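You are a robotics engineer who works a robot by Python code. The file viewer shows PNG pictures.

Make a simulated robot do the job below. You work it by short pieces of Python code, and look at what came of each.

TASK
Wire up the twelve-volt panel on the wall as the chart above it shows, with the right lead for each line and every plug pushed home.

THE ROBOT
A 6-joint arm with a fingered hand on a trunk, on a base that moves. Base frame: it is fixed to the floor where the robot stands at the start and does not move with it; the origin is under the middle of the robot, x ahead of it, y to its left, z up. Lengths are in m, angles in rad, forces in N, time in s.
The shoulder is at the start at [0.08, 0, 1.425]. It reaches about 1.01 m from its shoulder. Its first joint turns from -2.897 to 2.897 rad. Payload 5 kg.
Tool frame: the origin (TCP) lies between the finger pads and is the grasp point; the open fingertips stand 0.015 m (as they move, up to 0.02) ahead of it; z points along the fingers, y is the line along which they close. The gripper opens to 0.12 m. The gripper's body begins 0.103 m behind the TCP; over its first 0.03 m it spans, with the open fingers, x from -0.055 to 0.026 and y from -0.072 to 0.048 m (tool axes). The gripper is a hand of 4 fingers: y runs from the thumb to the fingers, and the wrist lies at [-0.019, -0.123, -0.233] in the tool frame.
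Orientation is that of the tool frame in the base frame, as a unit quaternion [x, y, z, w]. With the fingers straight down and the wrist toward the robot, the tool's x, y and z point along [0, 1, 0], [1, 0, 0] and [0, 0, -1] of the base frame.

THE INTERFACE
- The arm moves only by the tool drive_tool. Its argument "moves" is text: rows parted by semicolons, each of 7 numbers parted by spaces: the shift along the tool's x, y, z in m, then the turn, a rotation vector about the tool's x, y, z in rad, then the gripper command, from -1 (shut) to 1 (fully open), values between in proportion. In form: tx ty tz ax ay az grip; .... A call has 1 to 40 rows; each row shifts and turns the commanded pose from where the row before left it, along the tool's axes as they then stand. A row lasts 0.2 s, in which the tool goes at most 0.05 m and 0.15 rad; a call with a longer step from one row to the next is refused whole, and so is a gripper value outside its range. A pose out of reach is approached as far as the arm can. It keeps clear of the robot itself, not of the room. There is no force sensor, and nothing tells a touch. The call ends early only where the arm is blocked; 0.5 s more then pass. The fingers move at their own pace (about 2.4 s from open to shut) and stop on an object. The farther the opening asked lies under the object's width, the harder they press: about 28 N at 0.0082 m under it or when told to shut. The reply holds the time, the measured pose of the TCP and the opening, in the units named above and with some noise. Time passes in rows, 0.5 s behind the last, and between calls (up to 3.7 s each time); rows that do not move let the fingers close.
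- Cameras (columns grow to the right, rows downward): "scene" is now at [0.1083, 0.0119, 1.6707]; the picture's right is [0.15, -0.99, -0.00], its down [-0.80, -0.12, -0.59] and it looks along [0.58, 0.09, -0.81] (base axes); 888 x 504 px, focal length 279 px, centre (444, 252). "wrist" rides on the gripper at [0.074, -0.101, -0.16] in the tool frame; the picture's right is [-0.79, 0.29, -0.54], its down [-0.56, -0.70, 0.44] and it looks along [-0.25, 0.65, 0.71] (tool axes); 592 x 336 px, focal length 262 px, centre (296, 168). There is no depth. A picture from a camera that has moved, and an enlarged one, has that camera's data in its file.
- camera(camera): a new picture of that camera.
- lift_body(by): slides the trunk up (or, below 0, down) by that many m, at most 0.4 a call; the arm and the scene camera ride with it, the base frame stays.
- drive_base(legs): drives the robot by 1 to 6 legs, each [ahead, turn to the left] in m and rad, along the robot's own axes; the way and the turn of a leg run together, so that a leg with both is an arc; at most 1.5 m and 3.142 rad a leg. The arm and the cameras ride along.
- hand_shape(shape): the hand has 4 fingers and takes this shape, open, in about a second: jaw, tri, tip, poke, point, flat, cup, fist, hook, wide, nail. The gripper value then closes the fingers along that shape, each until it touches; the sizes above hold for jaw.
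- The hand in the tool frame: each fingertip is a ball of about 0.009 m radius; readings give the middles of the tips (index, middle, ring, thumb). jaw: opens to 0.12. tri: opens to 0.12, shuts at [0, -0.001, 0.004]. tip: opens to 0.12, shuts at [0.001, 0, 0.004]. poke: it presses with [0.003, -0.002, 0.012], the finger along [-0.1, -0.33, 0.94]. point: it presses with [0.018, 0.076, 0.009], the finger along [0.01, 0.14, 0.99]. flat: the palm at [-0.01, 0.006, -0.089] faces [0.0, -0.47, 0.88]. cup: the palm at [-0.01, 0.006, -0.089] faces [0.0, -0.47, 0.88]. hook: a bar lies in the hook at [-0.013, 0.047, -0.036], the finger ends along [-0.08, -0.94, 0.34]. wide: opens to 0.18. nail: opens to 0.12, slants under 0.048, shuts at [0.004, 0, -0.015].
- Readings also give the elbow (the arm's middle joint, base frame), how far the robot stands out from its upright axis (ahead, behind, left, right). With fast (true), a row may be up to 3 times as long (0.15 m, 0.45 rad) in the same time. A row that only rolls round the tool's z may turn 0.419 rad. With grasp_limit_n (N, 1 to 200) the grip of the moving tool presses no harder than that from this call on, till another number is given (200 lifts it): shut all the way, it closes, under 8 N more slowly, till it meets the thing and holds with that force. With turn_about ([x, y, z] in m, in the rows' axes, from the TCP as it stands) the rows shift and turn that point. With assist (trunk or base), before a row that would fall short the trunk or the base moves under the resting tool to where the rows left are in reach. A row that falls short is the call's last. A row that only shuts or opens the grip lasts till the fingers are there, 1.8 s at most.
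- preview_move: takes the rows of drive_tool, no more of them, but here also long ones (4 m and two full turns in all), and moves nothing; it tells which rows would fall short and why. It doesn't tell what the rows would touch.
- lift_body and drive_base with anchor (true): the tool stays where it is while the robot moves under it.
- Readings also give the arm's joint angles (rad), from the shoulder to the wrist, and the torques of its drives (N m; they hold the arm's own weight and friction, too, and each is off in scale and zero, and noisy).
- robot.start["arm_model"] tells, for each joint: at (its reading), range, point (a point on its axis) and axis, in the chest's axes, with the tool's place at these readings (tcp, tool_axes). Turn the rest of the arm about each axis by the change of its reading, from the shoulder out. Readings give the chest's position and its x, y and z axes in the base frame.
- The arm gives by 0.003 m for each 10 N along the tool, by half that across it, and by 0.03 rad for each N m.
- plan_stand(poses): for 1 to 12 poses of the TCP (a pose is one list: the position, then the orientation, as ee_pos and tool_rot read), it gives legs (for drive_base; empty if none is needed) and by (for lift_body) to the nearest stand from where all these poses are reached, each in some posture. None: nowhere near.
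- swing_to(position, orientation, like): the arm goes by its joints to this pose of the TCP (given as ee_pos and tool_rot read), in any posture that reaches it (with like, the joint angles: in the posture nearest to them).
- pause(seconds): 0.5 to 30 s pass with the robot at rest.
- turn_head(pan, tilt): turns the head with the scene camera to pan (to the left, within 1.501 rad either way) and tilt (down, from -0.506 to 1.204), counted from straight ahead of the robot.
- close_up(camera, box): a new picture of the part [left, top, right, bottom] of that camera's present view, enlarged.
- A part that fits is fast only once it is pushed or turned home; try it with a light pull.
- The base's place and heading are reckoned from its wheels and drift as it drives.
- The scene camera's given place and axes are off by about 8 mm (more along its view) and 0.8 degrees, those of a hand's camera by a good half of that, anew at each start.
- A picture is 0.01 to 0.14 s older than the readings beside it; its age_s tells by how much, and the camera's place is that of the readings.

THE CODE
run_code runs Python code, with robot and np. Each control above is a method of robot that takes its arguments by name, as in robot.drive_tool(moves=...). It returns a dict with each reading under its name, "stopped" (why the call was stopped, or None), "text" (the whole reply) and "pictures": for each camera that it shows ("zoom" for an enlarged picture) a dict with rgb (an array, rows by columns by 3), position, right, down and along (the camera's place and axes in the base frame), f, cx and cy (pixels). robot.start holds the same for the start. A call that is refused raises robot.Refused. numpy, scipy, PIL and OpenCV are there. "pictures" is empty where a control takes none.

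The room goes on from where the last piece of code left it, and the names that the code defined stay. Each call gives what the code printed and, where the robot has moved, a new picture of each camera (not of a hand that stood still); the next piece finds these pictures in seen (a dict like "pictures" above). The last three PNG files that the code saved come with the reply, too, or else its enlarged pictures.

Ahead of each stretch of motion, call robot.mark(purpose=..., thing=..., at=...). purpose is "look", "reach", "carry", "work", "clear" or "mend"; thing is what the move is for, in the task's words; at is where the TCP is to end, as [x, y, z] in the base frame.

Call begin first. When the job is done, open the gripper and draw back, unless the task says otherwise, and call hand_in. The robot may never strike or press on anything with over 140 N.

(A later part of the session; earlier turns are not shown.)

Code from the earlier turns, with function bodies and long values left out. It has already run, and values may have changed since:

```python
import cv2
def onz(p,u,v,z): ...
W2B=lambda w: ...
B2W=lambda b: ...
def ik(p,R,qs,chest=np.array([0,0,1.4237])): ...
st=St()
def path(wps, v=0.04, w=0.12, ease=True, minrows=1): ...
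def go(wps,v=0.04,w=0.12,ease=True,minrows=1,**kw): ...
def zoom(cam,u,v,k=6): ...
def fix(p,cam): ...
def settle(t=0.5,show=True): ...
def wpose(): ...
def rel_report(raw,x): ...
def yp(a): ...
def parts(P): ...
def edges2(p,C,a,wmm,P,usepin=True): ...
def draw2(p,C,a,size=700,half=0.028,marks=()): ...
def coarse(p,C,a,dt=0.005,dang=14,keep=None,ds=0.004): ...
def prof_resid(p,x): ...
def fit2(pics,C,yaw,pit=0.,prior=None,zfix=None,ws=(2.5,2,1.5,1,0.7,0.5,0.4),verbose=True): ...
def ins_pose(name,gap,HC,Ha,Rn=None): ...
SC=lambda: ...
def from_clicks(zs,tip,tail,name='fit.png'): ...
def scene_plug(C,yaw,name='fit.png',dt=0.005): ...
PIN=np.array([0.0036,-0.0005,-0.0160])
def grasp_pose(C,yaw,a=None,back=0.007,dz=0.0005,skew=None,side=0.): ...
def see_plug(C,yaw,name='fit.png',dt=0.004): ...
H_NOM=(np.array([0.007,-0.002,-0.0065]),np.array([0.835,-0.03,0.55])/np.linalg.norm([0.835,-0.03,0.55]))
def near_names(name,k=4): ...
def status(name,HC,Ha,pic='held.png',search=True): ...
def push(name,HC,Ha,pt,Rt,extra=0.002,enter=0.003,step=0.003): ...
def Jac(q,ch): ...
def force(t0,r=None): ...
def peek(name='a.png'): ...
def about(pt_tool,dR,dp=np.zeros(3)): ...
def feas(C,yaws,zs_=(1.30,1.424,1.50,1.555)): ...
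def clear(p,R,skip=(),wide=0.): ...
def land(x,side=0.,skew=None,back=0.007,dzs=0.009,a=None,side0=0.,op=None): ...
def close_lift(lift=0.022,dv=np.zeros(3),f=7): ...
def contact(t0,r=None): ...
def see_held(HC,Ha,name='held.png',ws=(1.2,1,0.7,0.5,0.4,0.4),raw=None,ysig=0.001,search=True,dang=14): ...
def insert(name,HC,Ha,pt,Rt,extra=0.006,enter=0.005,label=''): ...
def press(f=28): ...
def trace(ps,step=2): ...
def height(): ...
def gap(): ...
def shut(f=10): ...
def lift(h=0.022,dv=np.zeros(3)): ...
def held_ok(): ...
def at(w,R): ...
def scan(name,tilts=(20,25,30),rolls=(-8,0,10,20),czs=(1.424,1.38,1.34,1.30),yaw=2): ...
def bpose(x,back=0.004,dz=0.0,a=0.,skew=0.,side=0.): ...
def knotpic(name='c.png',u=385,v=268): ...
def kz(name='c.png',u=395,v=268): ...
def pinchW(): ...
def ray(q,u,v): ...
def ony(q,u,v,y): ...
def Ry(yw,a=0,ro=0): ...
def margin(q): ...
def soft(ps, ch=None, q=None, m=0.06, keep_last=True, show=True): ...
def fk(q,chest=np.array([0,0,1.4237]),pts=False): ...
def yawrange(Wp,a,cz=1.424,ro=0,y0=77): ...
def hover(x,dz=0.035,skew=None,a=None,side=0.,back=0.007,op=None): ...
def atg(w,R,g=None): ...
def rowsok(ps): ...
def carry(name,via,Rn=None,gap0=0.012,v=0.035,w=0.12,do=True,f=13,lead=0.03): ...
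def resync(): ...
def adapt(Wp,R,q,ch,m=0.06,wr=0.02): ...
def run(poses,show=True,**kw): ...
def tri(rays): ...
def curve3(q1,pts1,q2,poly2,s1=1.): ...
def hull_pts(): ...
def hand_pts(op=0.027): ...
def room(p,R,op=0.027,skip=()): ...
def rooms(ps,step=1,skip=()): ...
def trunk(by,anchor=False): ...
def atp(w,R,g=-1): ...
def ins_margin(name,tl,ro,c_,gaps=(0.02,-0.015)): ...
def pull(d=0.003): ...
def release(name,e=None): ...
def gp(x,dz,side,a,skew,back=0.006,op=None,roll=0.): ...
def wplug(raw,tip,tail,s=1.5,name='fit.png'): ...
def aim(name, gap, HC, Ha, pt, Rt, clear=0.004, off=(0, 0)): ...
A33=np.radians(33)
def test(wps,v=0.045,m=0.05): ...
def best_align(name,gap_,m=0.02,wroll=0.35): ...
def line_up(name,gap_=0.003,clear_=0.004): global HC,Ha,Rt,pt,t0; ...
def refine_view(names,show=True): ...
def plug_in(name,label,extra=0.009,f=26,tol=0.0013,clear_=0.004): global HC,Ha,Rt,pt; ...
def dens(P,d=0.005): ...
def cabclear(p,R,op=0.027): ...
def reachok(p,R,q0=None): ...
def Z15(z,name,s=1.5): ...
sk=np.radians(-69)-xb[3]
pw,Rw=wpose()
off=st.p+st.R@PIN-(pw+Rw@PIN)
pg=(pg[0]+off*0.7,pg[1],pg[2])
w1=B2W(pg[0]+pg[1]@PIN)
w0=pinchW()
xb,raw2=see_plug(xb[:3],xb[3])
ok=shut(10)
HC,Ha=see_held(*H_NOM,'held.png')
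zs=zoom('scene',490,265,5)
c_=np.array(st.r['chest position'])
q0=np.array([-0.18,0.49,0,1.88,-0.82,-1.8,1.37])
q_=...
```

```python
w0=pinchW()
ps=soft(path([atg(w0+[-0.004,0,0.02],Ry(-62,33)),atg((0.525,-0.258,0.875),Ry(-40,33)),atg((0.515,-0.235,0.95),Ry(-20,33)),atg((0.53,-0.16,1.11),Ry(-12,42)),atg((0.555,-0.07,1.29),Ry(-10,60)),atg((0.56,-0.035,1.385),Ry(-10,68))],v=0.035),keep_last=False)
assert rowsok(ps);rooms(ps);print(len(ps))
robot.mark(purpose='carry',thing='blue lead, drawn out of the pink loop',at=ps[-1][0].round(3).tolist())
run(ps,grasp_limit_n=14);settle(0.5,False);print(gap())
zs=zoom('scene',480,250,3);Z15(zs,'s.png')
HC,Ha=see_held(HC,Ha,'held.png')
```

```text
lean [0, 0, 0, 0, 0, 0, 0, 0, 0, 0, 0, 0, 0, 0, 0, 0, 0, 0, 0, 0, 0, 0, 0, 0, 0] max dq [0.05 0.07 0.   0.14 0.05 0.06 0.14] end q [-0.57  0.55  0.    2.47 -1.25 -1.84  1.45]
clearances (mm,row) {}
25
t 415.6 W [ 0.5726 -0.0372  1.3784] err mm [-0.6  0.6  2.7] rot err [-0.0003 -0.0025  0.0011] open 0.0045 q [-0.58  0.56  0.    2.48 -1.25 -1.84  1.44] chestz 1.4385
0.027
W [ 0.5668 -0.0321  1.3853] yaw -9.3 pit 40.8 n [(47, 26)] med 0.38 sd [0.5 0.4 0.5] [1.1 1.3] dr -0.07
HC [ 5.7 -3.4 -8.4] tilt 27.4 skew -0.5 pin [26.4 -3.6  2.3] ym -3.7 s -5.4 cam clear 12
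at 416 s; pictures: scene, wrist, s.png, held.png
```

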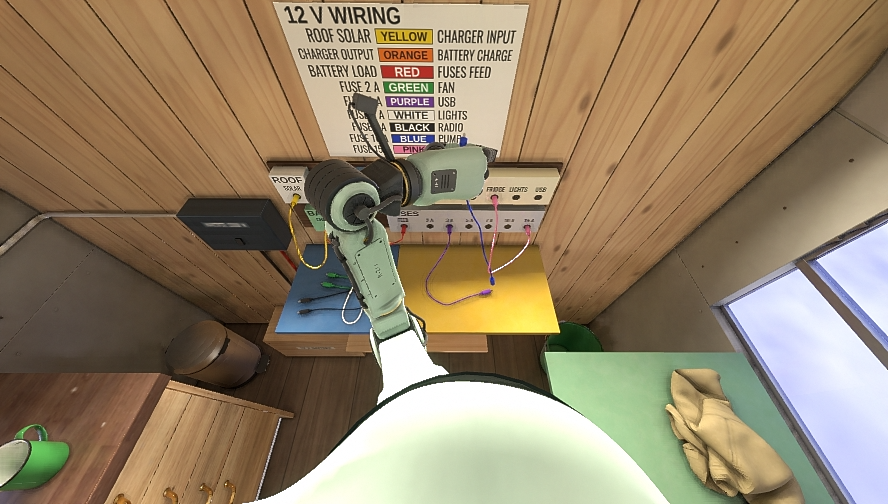

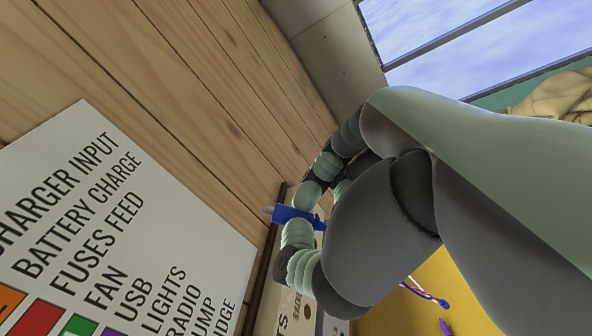

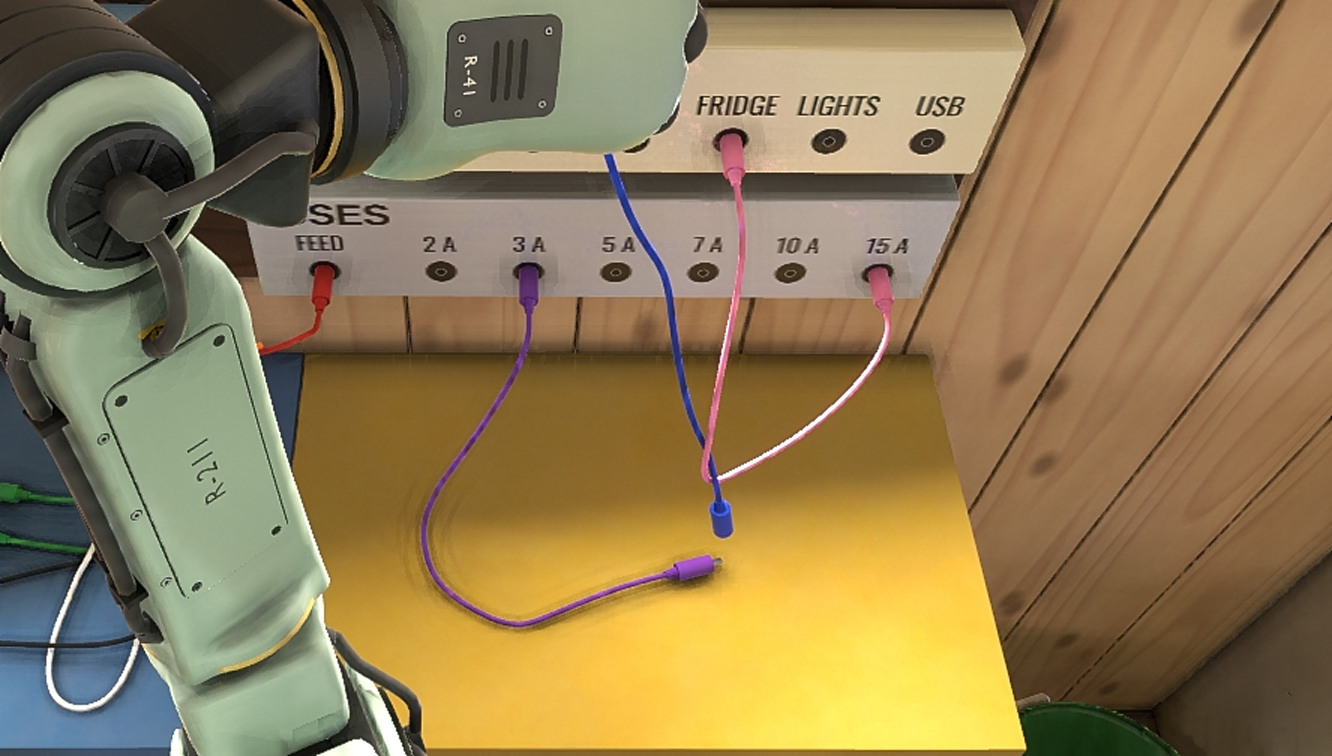

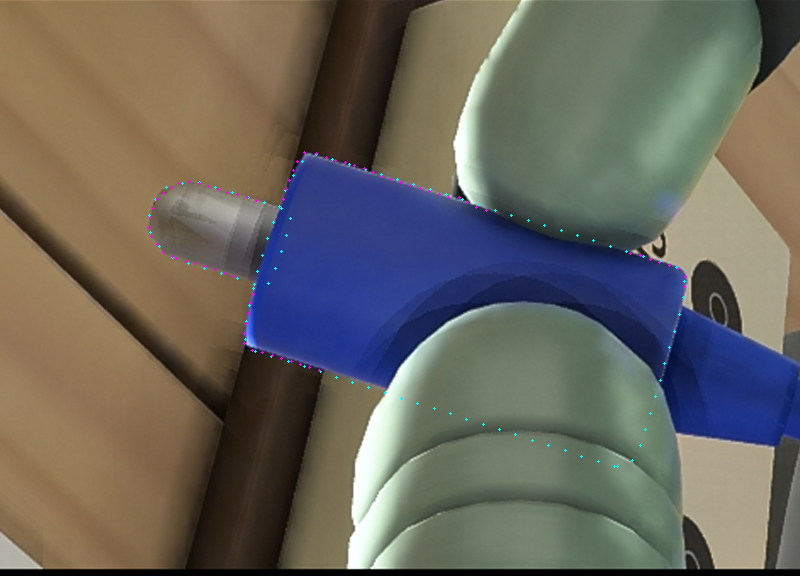

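```python
qn=np.array(st.r['joint angles'])
for Wp in [(0.62,-0.05,1.44),(0.62,-0.05,1.48),(0.64,-0.08,1.48),(0.64,-0.08,1.52),(0.60,-0.03,1.48)]:
    for tl in (80,95):
        R2,q_,d,e=adapt(Wp,Ry(-10,tl),qn,c_,0.06);p_=W2B(np.array(Wp))-R2@PIN;print(Wp,tl,'lean %.0f e %.4f'%(d,e),q_.round(2),'plug yaw/pitch',np.degrees(yp(R2@Ha)).round(),room(p_,R2))
zs=zoom('scene',492,270,6);Z15(zs,'s.png');zw=zoom('wrist',425,295,6);Z15(zw,'w.png',2)
```

```text
(0.62, -0.05, 1.44) 80 lean 0 e 0.0000 [-0.48  0.61  0.    2.34 -1.14 -1.63  1.64] plug yaw/pitch [-9. 53.] {}
(0.62, -0.05, 1.44) 95 lean 0 e 0.0000 [-0.48  0.47  0.    2.32 -1.19 -1.36  1.95] plug yaw/pitch [-9. 68.] {}
(0.62, -0.05, 1.48) 80 lean 0 e 0.0000 [-0.48  0.73  0.    2.33 -1.15 -1.67  1.55] plug yaw/pitch [-9. 53.] {}
(0.62, -0.05, 1.48) 95 lean 0 e 0.0000 [-0.48  0.57  0.    2.33 -1.17 -1.41  1.84] plug yaw/pitch [-9. 68.] {}
(0.64, -0.08, 1.48) 80 lean 0 e 0.0000 [-0.39  0.73  0.    2.29 -1.05 -1.65  1.57] plug yaw/pitch [-9. 53.] {}
(0.64, -0.08, 1.48) 95 lean 0 e 0.0000 [-0.39  0.58  0.    2.3  -1.09 -1.38  1.86] plug yaw/pitch [-9. 68.] {}
(0.64, -0.08, 1.52) 80 lean 0 e 0.0000 [-0.39  0.84  0.    2.27 -1.06 -1.7   1.49] plug yaw/pitch [-9. 53.] {}
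(0.64, -0.08, 1.52) 95 lean 0 e 0.0000 [-0.39  0.69  0.    2.29 -1.07 -1.42  1.77] plug yaw/pitch [-9. 68.] {}
(0.6, -0.03, 1.48) 80 lean 0 e 0.0000 [-0.55  0.72  0.    2.36 -1.22 -1.69  1.52] plug yaw/pitch [-9. 53.] {}
(0.6, -0.03, 1.48) 95 lean 0 e 0.0000 [-0.55  0.56  0.    2.37 -1.24 -1.43  1.83] plug yaw/pitch [-9. 68.] {}
at 416 s; pictures: s.png, w.png
```

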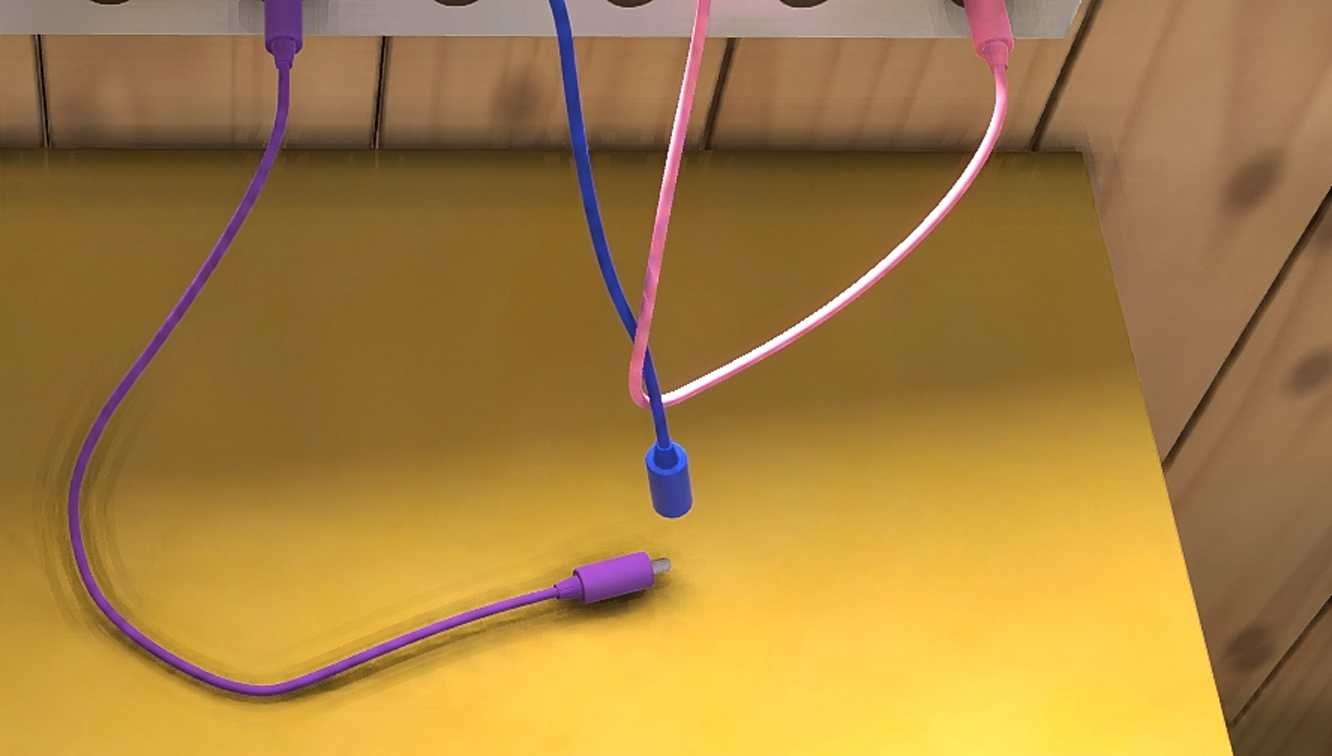

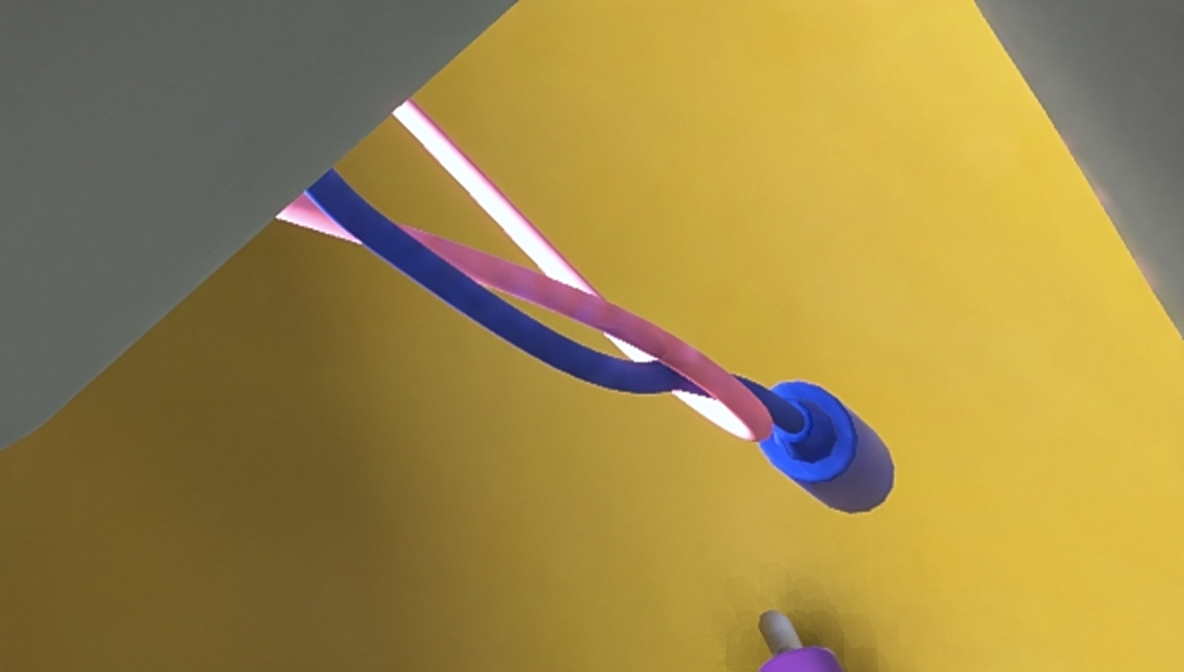

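```python
ps=soft(path([atg((0.615,-0.06,1.44),Ry(-10,78)),atg((0.635,-0.06,1.485),Ry(-10,84)),atg((0.62,-0.01,1.485),Ry(-9,84))],v=0.018),keep_last=False)
assert rowsok(ps)
robot.mark(purpose='carry',thing='blue lead, drawn out of the pink loop',at=ps[-1][0].round(3).tolist())
run(ps,grasp_limit_n=14);settle(0.5,False);print(gap())
zs=zoom('scene',480,250,4);Z15(zs,'s.png')
```

```text
lean [0, 0, 0, 0, 0, 0, 0, 0, 0, 0, 0, 0] max dq [0.05 0.04 0.   0.03 0.05 0.04 0.03] end q [-0.58  0.7   0.    2.3  -1.22 -1.61  1.64]
t 419.0 W [ 0.6355 -0.0127  1.4812] err mm [0.2 0.2 1.5] rot err [0.0003 0.0028 0.0025] open 0.0044 q [-0.58  0.71  0.    2.3  -1.22 -1.61  1.63] chestz 1.4385
0.0261
at 420 s; pictures: scene, wrist, s.png
```

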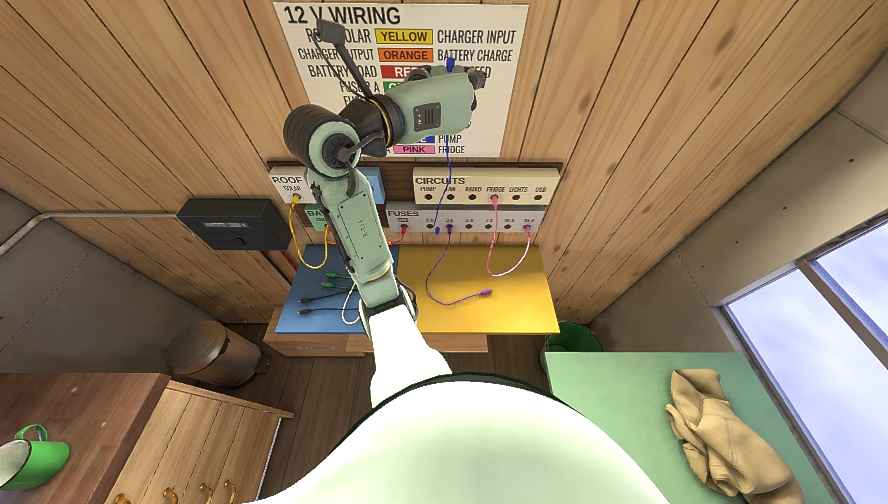

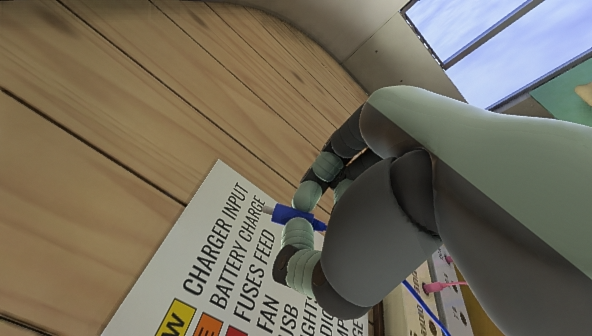

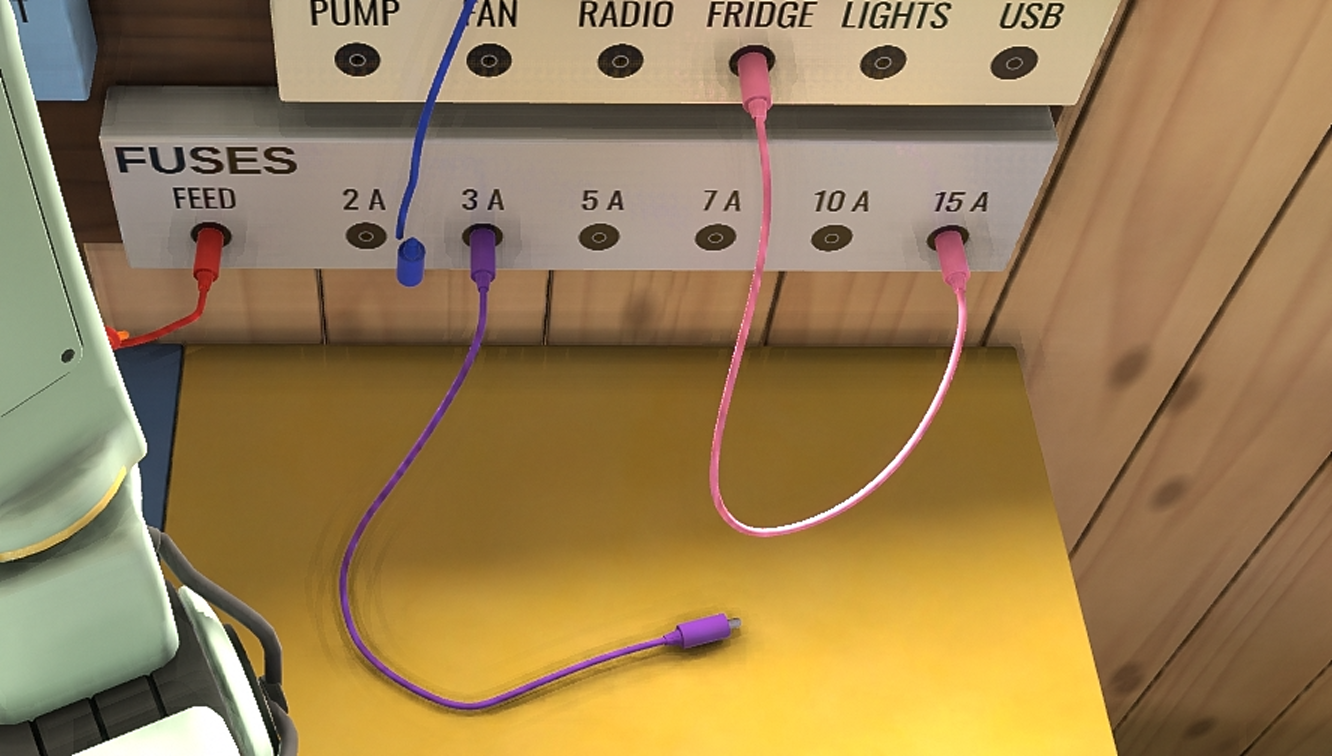

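```python
qs=fix(zs,'scene')
for z in (0.93,0.96,0.99,1.02): print(z,B2W(onz(qs,410/1.5,263/1.5,z)).round(3))
for nm,(u,v,z) in dict(pinkbot=(760,533,0.89),pinkleg=(715,470,0.95),pu1=(345,580,0.83),pu2=(465,707,0.823),pu3=(600,660,0.823),pu0=(400,470,0.90),pu4=(385,672,0.823)).items(): print(nm,B2W(onz(qs,u/1.5,v/1.5,z)).round(3))
zs=zoom('scene',450,225,6);Z15(zs,'s.png')
zw=zoom('wrist',440,310,4);Z15(zw,'w.png',1.5)
```

```text
0.93 [0.752 0.021 0.93 ]
0.96 [0.727 0.021 0.96 ]
0.99 [0.702 0.02  0.99 ]
1.02 [0.676 0.019 1.02 ]
pinkbot [ 0.593 -0.173  0.89 ]
pinkleg [ 0.596 -0.14   0.95 ]
pu1 [0.597 0.058 0.83 ]
pu2 [ 0.521 -0.011  0.823]
pu3 [ 0.55  -0.088  0.823]
pu0 [0.627 0.025 0.9  ]
pu4 [0.542 0.034 0.823]
at 424 s; pictures: s.png, w.png
```

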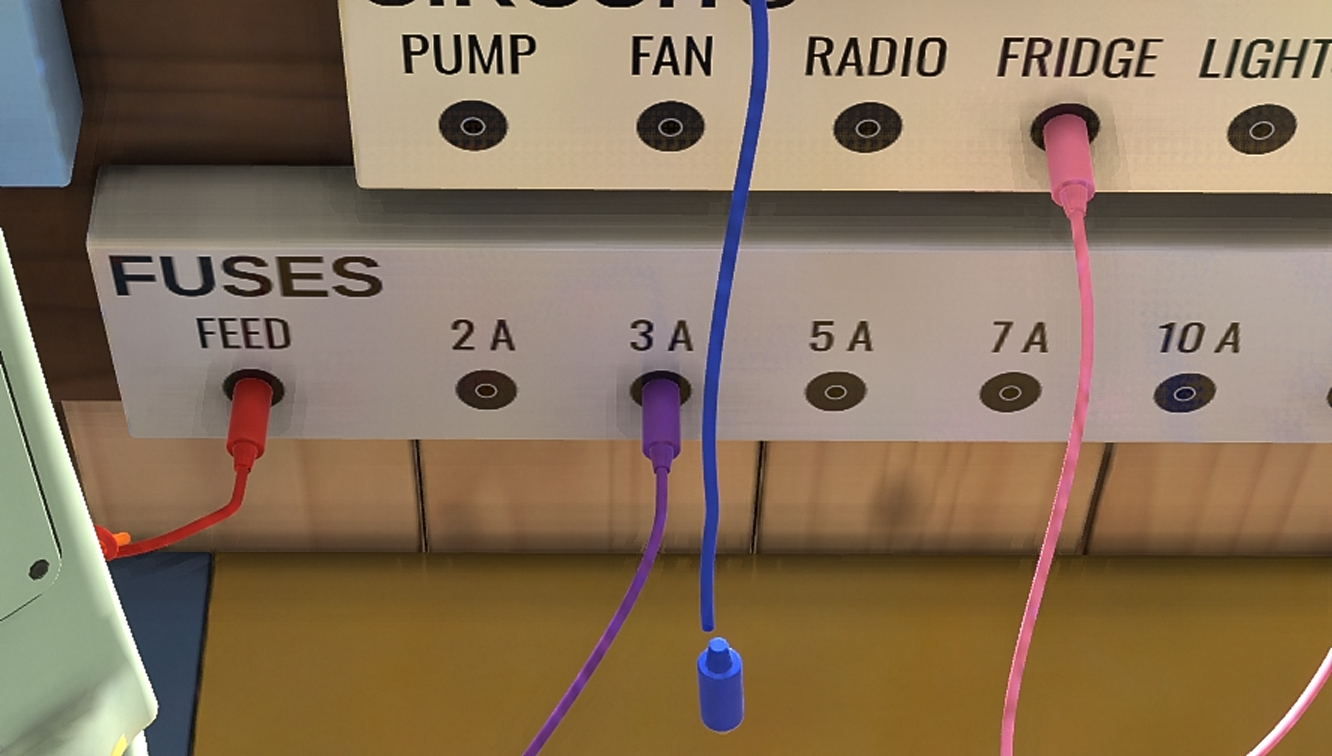

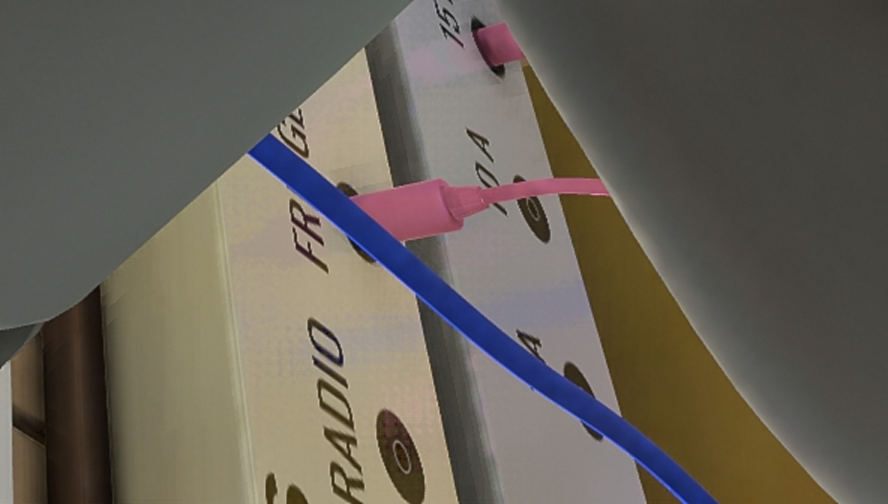

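```python
ps=soft(path([atg((0.56,0.015,1.45),Ry(-12,78)),atg((0.512,0.03,1.375),Ry(-17,72))],v=0.0125,ease=False),keep_last=False)
assert rowsok(ps);print(len(ps))
robot.mark(purpose='carry',thing='blue lead, its lower plug to a free spot on the table',at=ps[-1][0].round(3).tolist())
run(ps,grasp_limit_n=14);settle(1.0,False);print(gap())
zs=zoom('scene',440,290,4);Z15(zs,'s.png')
```

```text
lean [0, 0, 0, 0, 0, 0, 0, 0, 0, 0, 0, 0, 0, 0] max dq [0.03 0.03 0.   0.02 0.03 0.02 0.02] end q [-0.85  0.49  0.    2.41 -1.6  -1.83  1.62]
14
t 427.1 W [0.5252 0.0278 1.367 ] err mm [-0.1  2.4  0.4] rot err [-0.0048 -0.0041  0.0035] open 0.0044 q [-0.85  0.5   0.    2.41 -1.6  -1.83  1.62] chestz 1.4385
0.0261
at 428 s; pictures: scene, wrist, s.png
```

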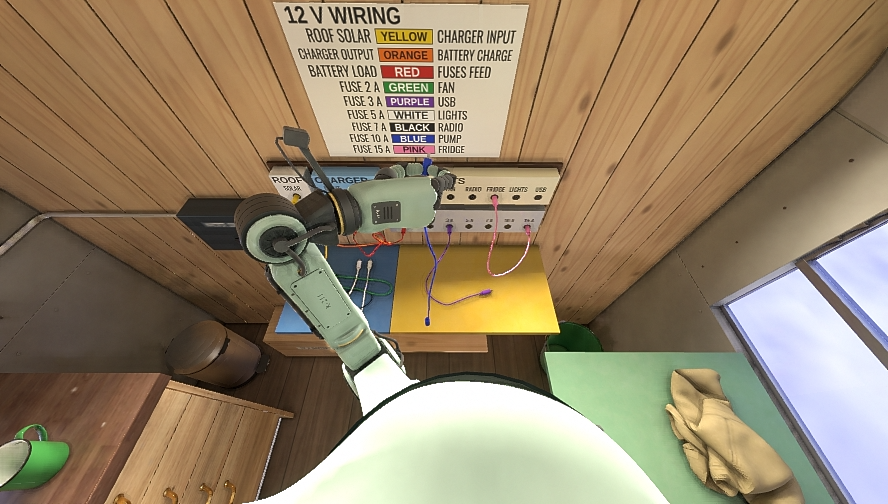

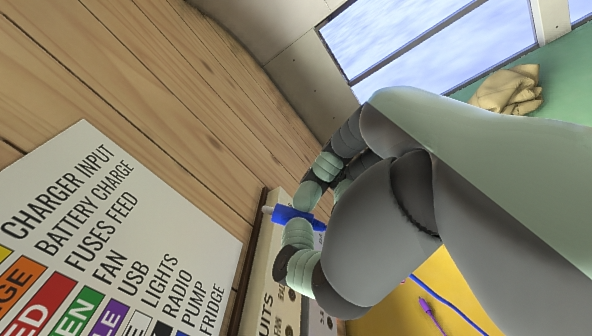

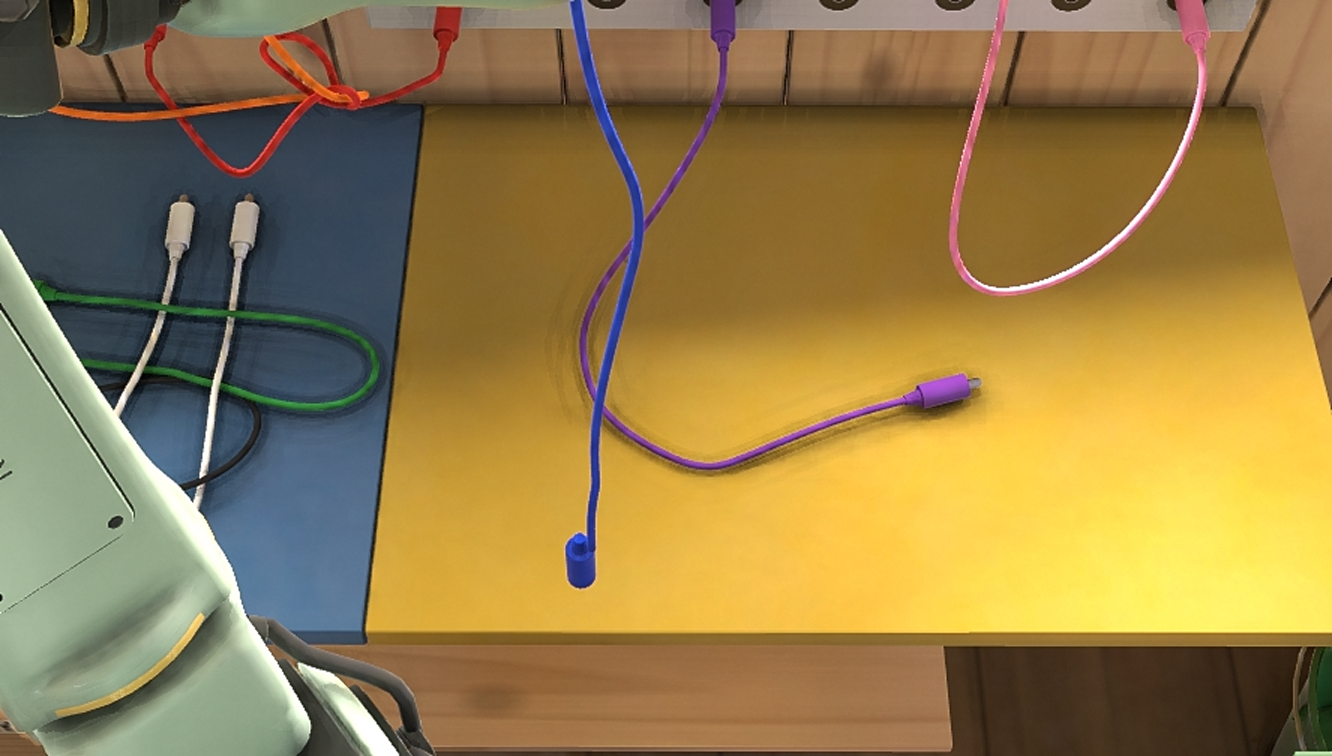

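```python
def blob(zs,col='blue'):
    im=zs['rgb'].astype(int);m=((im[...,2]-im[...,0])>70)&((im[...,2]-im[...,1])>70)
    m=cv2.morphologyEx(m.astype(np.uint8),cv2.MORPH_OPEN,cv2.getStructuringElement(cv2.MORPH_ELLIPSE,(15,15)))
    ys,xs=np.nonzero(m);ok_=ys>ys.max()-45;return xs[ok_].mean(),ys[ok_].mean(),ok_.sum()
out=[]
for i in range(5):
    zs=zoom('scene',440,300,4);u,v,k=blob(zs);qs=fix(zs,'scene');out.append(B2W(onz(qs,u,v,0.885)));print(st.r['time'],round(u),round(v),k,out[-1].round(3))
    if i<4: settle(0.5,False)
Z15(zs,'s.png')
```

```text
Traceback (most recent call last):
  File "code223", line 7, in <module>
    zs=zoom('scene',440,300,4);u,v,k=blob(zs);qs=fix(zs,'scene');out.append(B2W(onz(qs,u,v,0.885)));print(st.r['time'],round(u),round(v),k,out[-1].round(3))
                                     ~~~~^^^^
  File "code223", line 4, in blob
    ys,xs=np.nonzero(m);ok_=ys>ys.max()-45;return xs[ok_].mean(),ys[ok_].mean(),ok_.sum()
                               ~~~~~~^^
ValueError: zero-size array to reduction operation maximum which has no identity
at 432 s; pictures: 1137_zoom.png
```

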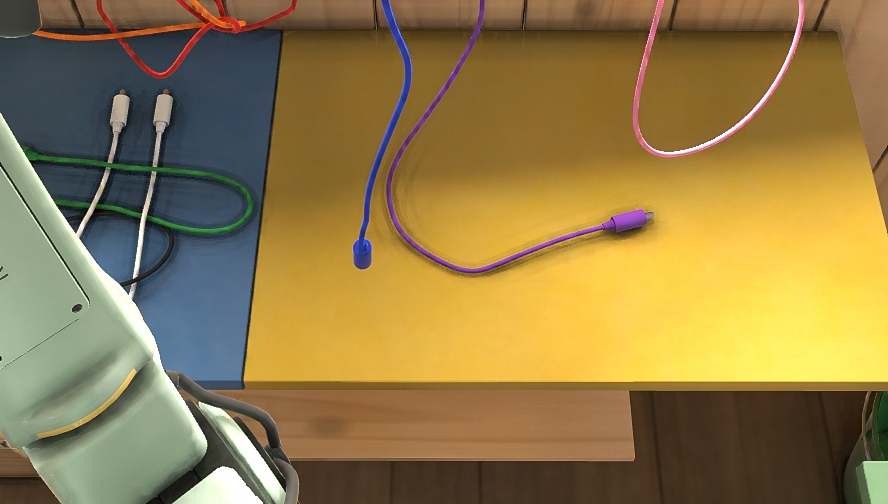

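```python
def blob(zs):
    im=zs['rgb'].astype(int);m=((im[...,2]-im[...,0])>50)&((im[...,2]-im[...,1])>55)
    m=cv2.morphologyEx(m.astype(np.uint8),cv2.MORPH_OPEN,cv2.getStructuringElement(cv2.MORPH_ELLIPSE,(9,9)))
    ys,xs=np.nonzero(m);ok_=ys>ys.max()-30;return xs[ok_].mean(),ys[ok_].mean(),ok_.sum()
out=[]
for i in range(5):
    zs=zoom('scene',440,300,4);u,v,k=blob(zs);qs=fix(zs,'scene');out.append(B2W(onz(qs,u,v,0.885)));print(st.r['time'],round(u),round(v),k,out[-1].round(3))
    if i<4: settle(0.5,False)
Z15(zs,'s.png')
```

```text
428.1 413 231 388 [0.527 0.035 0.885]
436.2 404 235 305 [0.523 0.042 0.885]
436.8 402 246 400 [0.513 0.044 0.885]
437.3 399 251 395 [0.509 0.045 0.885]
437.9 398 256 415 [0.505 0.046 0.885]
at 438 s; pictures: scene, wrist, s.png
```

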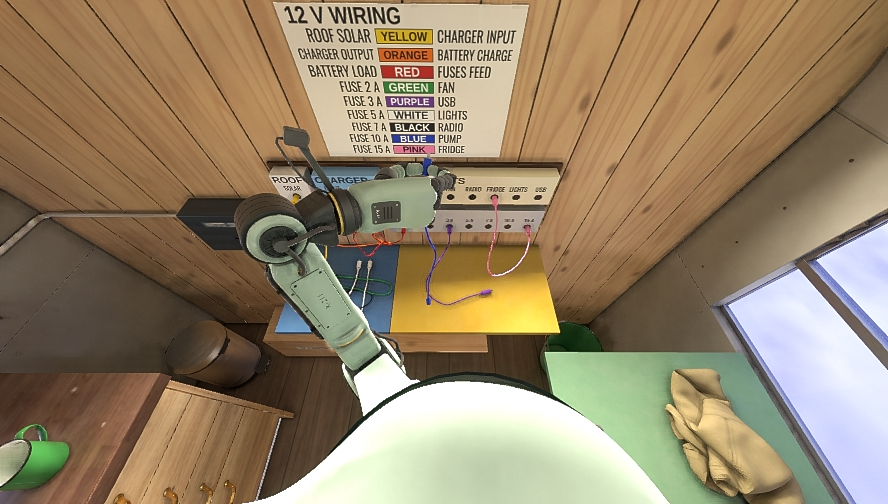

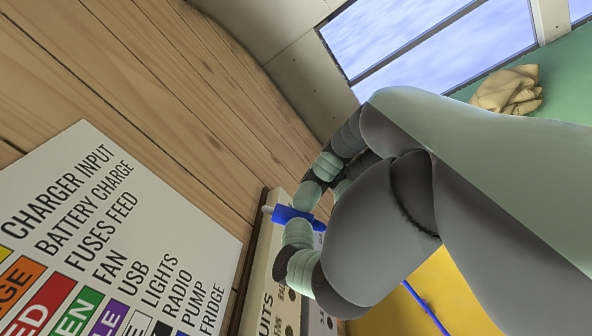

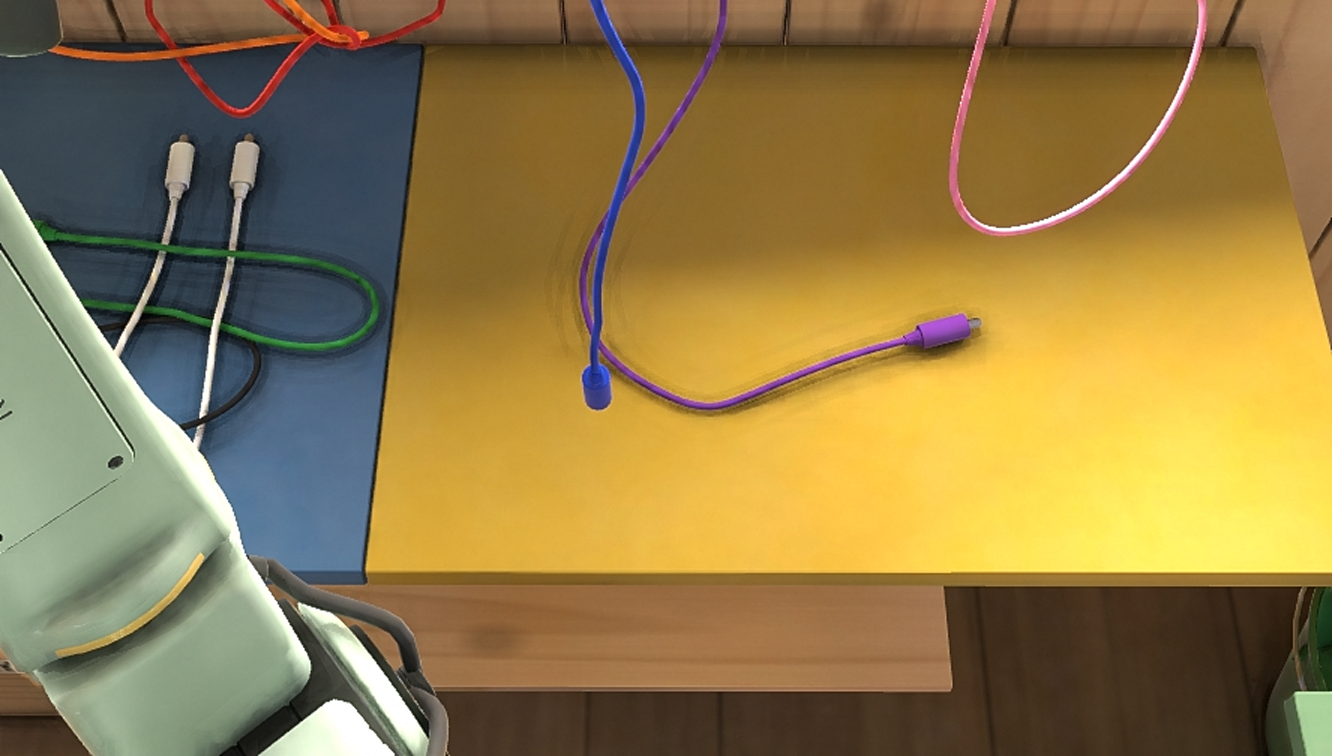

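```python
ps=path([atg((0.492,0.02,1.345),Ry(-17,70)),atg((0.488,-0.005,1.325),Ry(-17,68)),atg((0.488,-0.06,1.305),Ry(-17,66))],v=0.012,ease=False)
sv=(st.p.copy(),st.R.copy(),st.g);ps=soft(ps,keep_last=False)
assert rowsok(ps)
robot.mark(purpose='carry',thing='first plug of the blue lead to 10 A, laying its other end on the table',at=atg((0.69,-0.212,0.986),Ry(0,30))[0].round(3).tolist())
run(ps,grasp_limit_n=14)
zs=zoom('scene',450,300,4);Z15(zs,'s.png')
```

```text
lean [0, 0, 0, 0, 0, 1, 2, 3, 4, 5, 7] max dq [0.03 0.03 0.   0.02 0.02 0.01 0.01] end q [-0.66  0.29  0.    2.51 -1.5  -1.87  1.64]
t 440.5 W [ 0.5006 -0.0654  1.2951] err mm [ 0.8  0.5 -0.2] rot err [ 0.002  -0.0019  0.0007] open 0.0054 q [-0.66  0.3   0.    2.5  -1.5  -1.87  1.64] chestz 1.4385
at 441 s; pictures: scene, wrist, s.png
```

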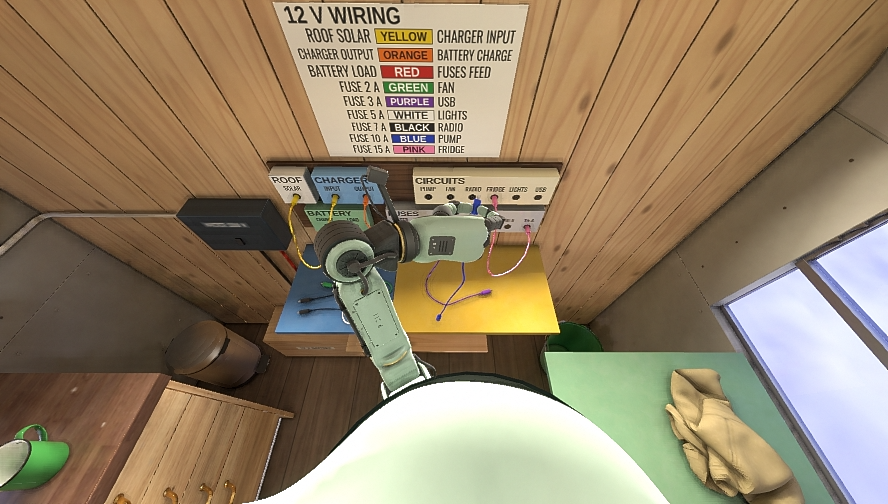

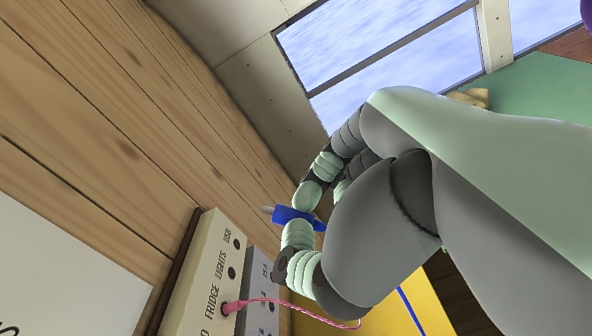

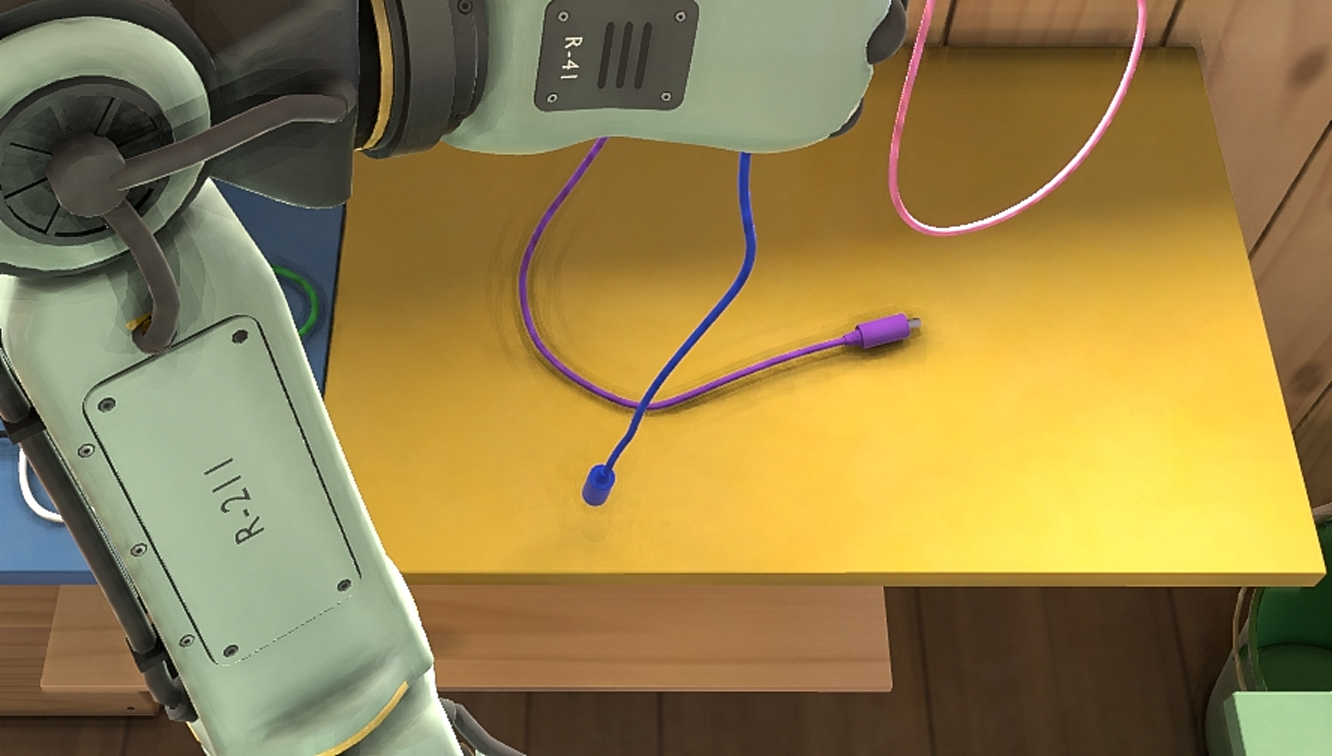

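```python
ps=soft(path([atg((0.492,-0.125,1.265),Ry(-18,62)),atg((0.498,-0.2,1.185),Ry(-16,52)),atg((0.505,-0.26,1.09),Ry(-10,40)),atg((0.53,-0.26,1.03),Ry(-4,31))],v=0.022),keep_last=False)
assert rowsok(ps)
run(ps,grasp_limit_n=14);settle(0.5,False);print(gap())
zs=zoom('scene',470,280,3.5);Z15(zs,'s.png')
HC,Ha=see_held(HC,Ha,'held.png')
```

```text
lean [1, 3, 5, 7, 8, 8, 7, 6, 5, 3, 0, 0, 0, 0, 0, 0, 0, 0, 0, 0] max dq [0.08 0.03 0.   0.05 0.12 0.04 0.04] end q [ 0.19  0.03  0.    2.18 -0.49 -1.53  1.33]
t 448.7 W [ 0.5363 -0.2608  1.0152] err mm [1.2 0.1 0.8] rot err [-0.0043  0.0025  0.0019] open 0.0041 q [ 0.18  0.04  0.    2.17 -0.49 -1.54  1.33] chestz 1.4385
0.0265
W [ 0.5371 -0.2573  1.0255] yaw -3.6 pit 4.7 n [(46, 26)] med 0.42 sd [0.2 0.5 0.8] [0.9 1.4] dr -0.15
HC [ 6.  -3.5 -8.4] tilt 26.2 skew -0.4 pin [26.9 -3.7  1.9] ym -3.4 s -5.6 cam clear 9
at 450 s; pictures: scene, wrist, s.png, held.png
```

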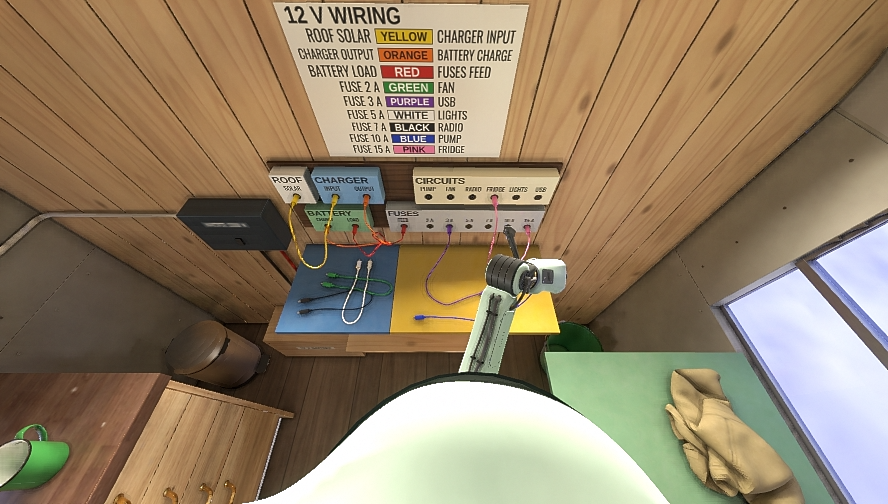

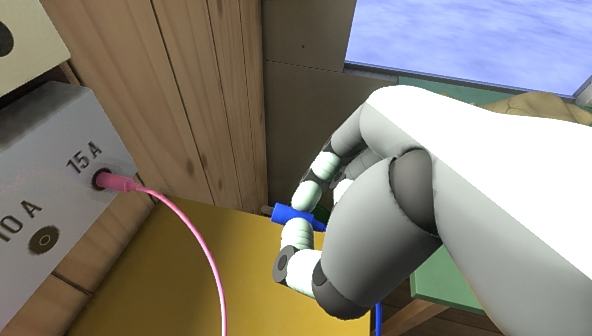

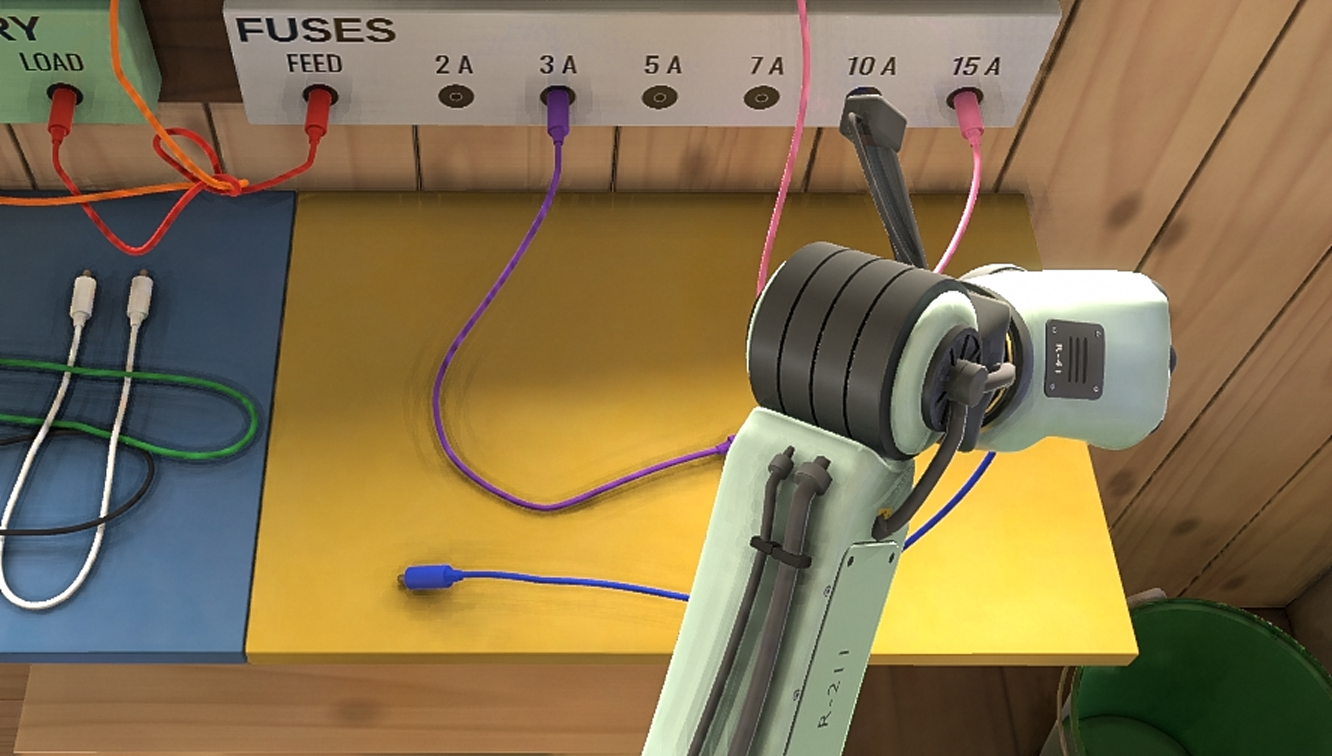

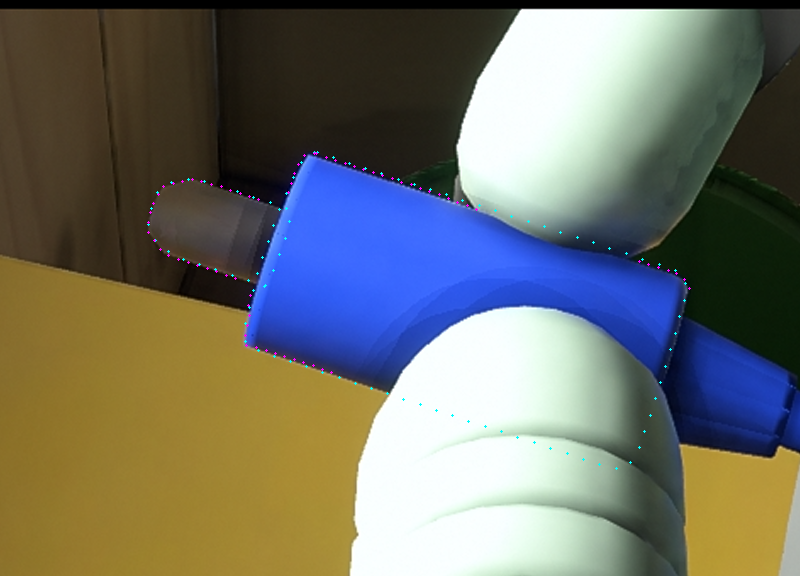

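```python
CAB={'pinkleg':dens([(0.686,-0.148,1.116),(0.63,-0.147,1.08),(0.60,-0.143,1.0),(0.596,-0.14,0.95)]),
 'pinkbot':dens([(0.596,-0.14,0.95),(0.593,-0.173,0.89),(0.61,-0.235,0.91),(0.64,-0.272,0.955),(0.686,-0.275,0.985)])}
ps=carry('10A',[atg((0.60,-0.24,1.008),Ry(0,28))],Rn=Ry(0,28),gap0=0.014,lead=0.02,v=0.016,do=False)
rooms(ps)
for i,(p,R,g) in enumerate(ps): print(i,B2W(p+R@PIN).round(3),cabclear(p,R,0.008))
p,R=ins_pose('10A',-0.012,HC,Ha,Ry(0,28));print(room(p,R,0.008),cabclear(p,R,0.008))
robot.mark(purpose='carry',thing='first plug of the blue lead to 10 A',at=ps[-1][0].round(3).tolist())
run(ps,grasp_limit_n=14);settle(0.5,False);print(gap())
HC,Ha,pt,Rt=status('10A',HC,Ha)
zs=zoom('scene',480,260,3);Z15(zs,'s.png')
```

```text
lean [0, 0, 0, 0, 0, 0, 0, 0, 0, 0, 0, 0] max dq [0.03 0.04 0.   0.05 0.02 0.01 0.03] end q [ 0.01  0.33  0.    1.68 -0.57 -1.48  1.47]
clearances (mm,row) {'15A': (19, 11)}
0 [ 0.536 -0.259  1.028] {'pinkleg': 87, 'pinkbot': 116, 'tab': 196}
1 [ 0.548 -0.256  1.024] {'pinkleg': 77, 'pinkbot': 104, 'tab': 192}
2 [ 0.562 -0.252  1.019] {'pinkleg': 64, 'pinkbot': 90, 'tab': 187}
3 [ 0.577 -0.248  1.015] {'pinkleg': 52, 'pinkbot': 76, 'tab': 183}
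4 [ 0.591 -0.243  1.011] {'pinkleg': 42, 'pinkbot': 64, 'tab': 178}
5 [ 0.606 -0.238  1.006] {'pinkleg': 34, 'pinkbot': 53, 'tab': 174}
6 [ 0.62  -0.231  1.001] {'pinkleg': 20, 'pinkbot': 45, 'tab': 169}
7 [ 0.633 -0.223  0.997] {'pinkleg': 6, 'pinkbot': 39, 'tab': 164}
8 [ 0.648 -0.217  0.993] {'pinkleg': 0, 'pinkbot': 33, 'tab': 161}
9 [ 0.662 -0.214  0.992] {'pinkleg': 0, 'pinkbot': 29, 'tab': 160}
10 [ 0.675 -0.214  0.992] {'pinkleg': 0, 'pinkbot': 25, 'tab': 160}
11 [ 0.681 -0.214  0.992] {'pinkleg': 1, 'pinkbot': 24, 'tab': 160}
{'fuses': 7, 'circuits': 3, '15A': 16, 'FRIDGE': 21} {'pinkleg': 4, 'pinkbot': 21, 'tab': 160}
t 452.7 W [ 0.6863 -0.2139  0.9775] err mm [1.3 1.  1.6] rot err [-0.0009  0.0008  0.0014] open 0.0041 q [ 0.01  0.33  0.    1.69 -0.57 -1.48  1.46] chestz 1.4385
0.0265
sockets [('10A', np.float64(0.1)), ('7A', np.float64(0.4))] shift [-0.4  0.3 -0.5] vs cmd [-1.1  0.7  0.8]
W [ 0.6861 -0.2115  0.9863] yaw 1.0 pit 2.1 n [(47, 26)] med 0.22 sd [0.2 0.4 0.7] [0.8 1.3] dr -0.21
HC [ 5.6 -3.1 -7.4] tilt 24.2 skew -1.3 pin [26.8 -3.6  2.2] ym -3.4 s -5.4 cam clear 2
PIN vs 10A fwd/left/up mm [-15.2   0.7   0.5] yaw 1.0 pitch 2.1
at 453 s; pictures: scene, wrist, held.png, s.png
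```

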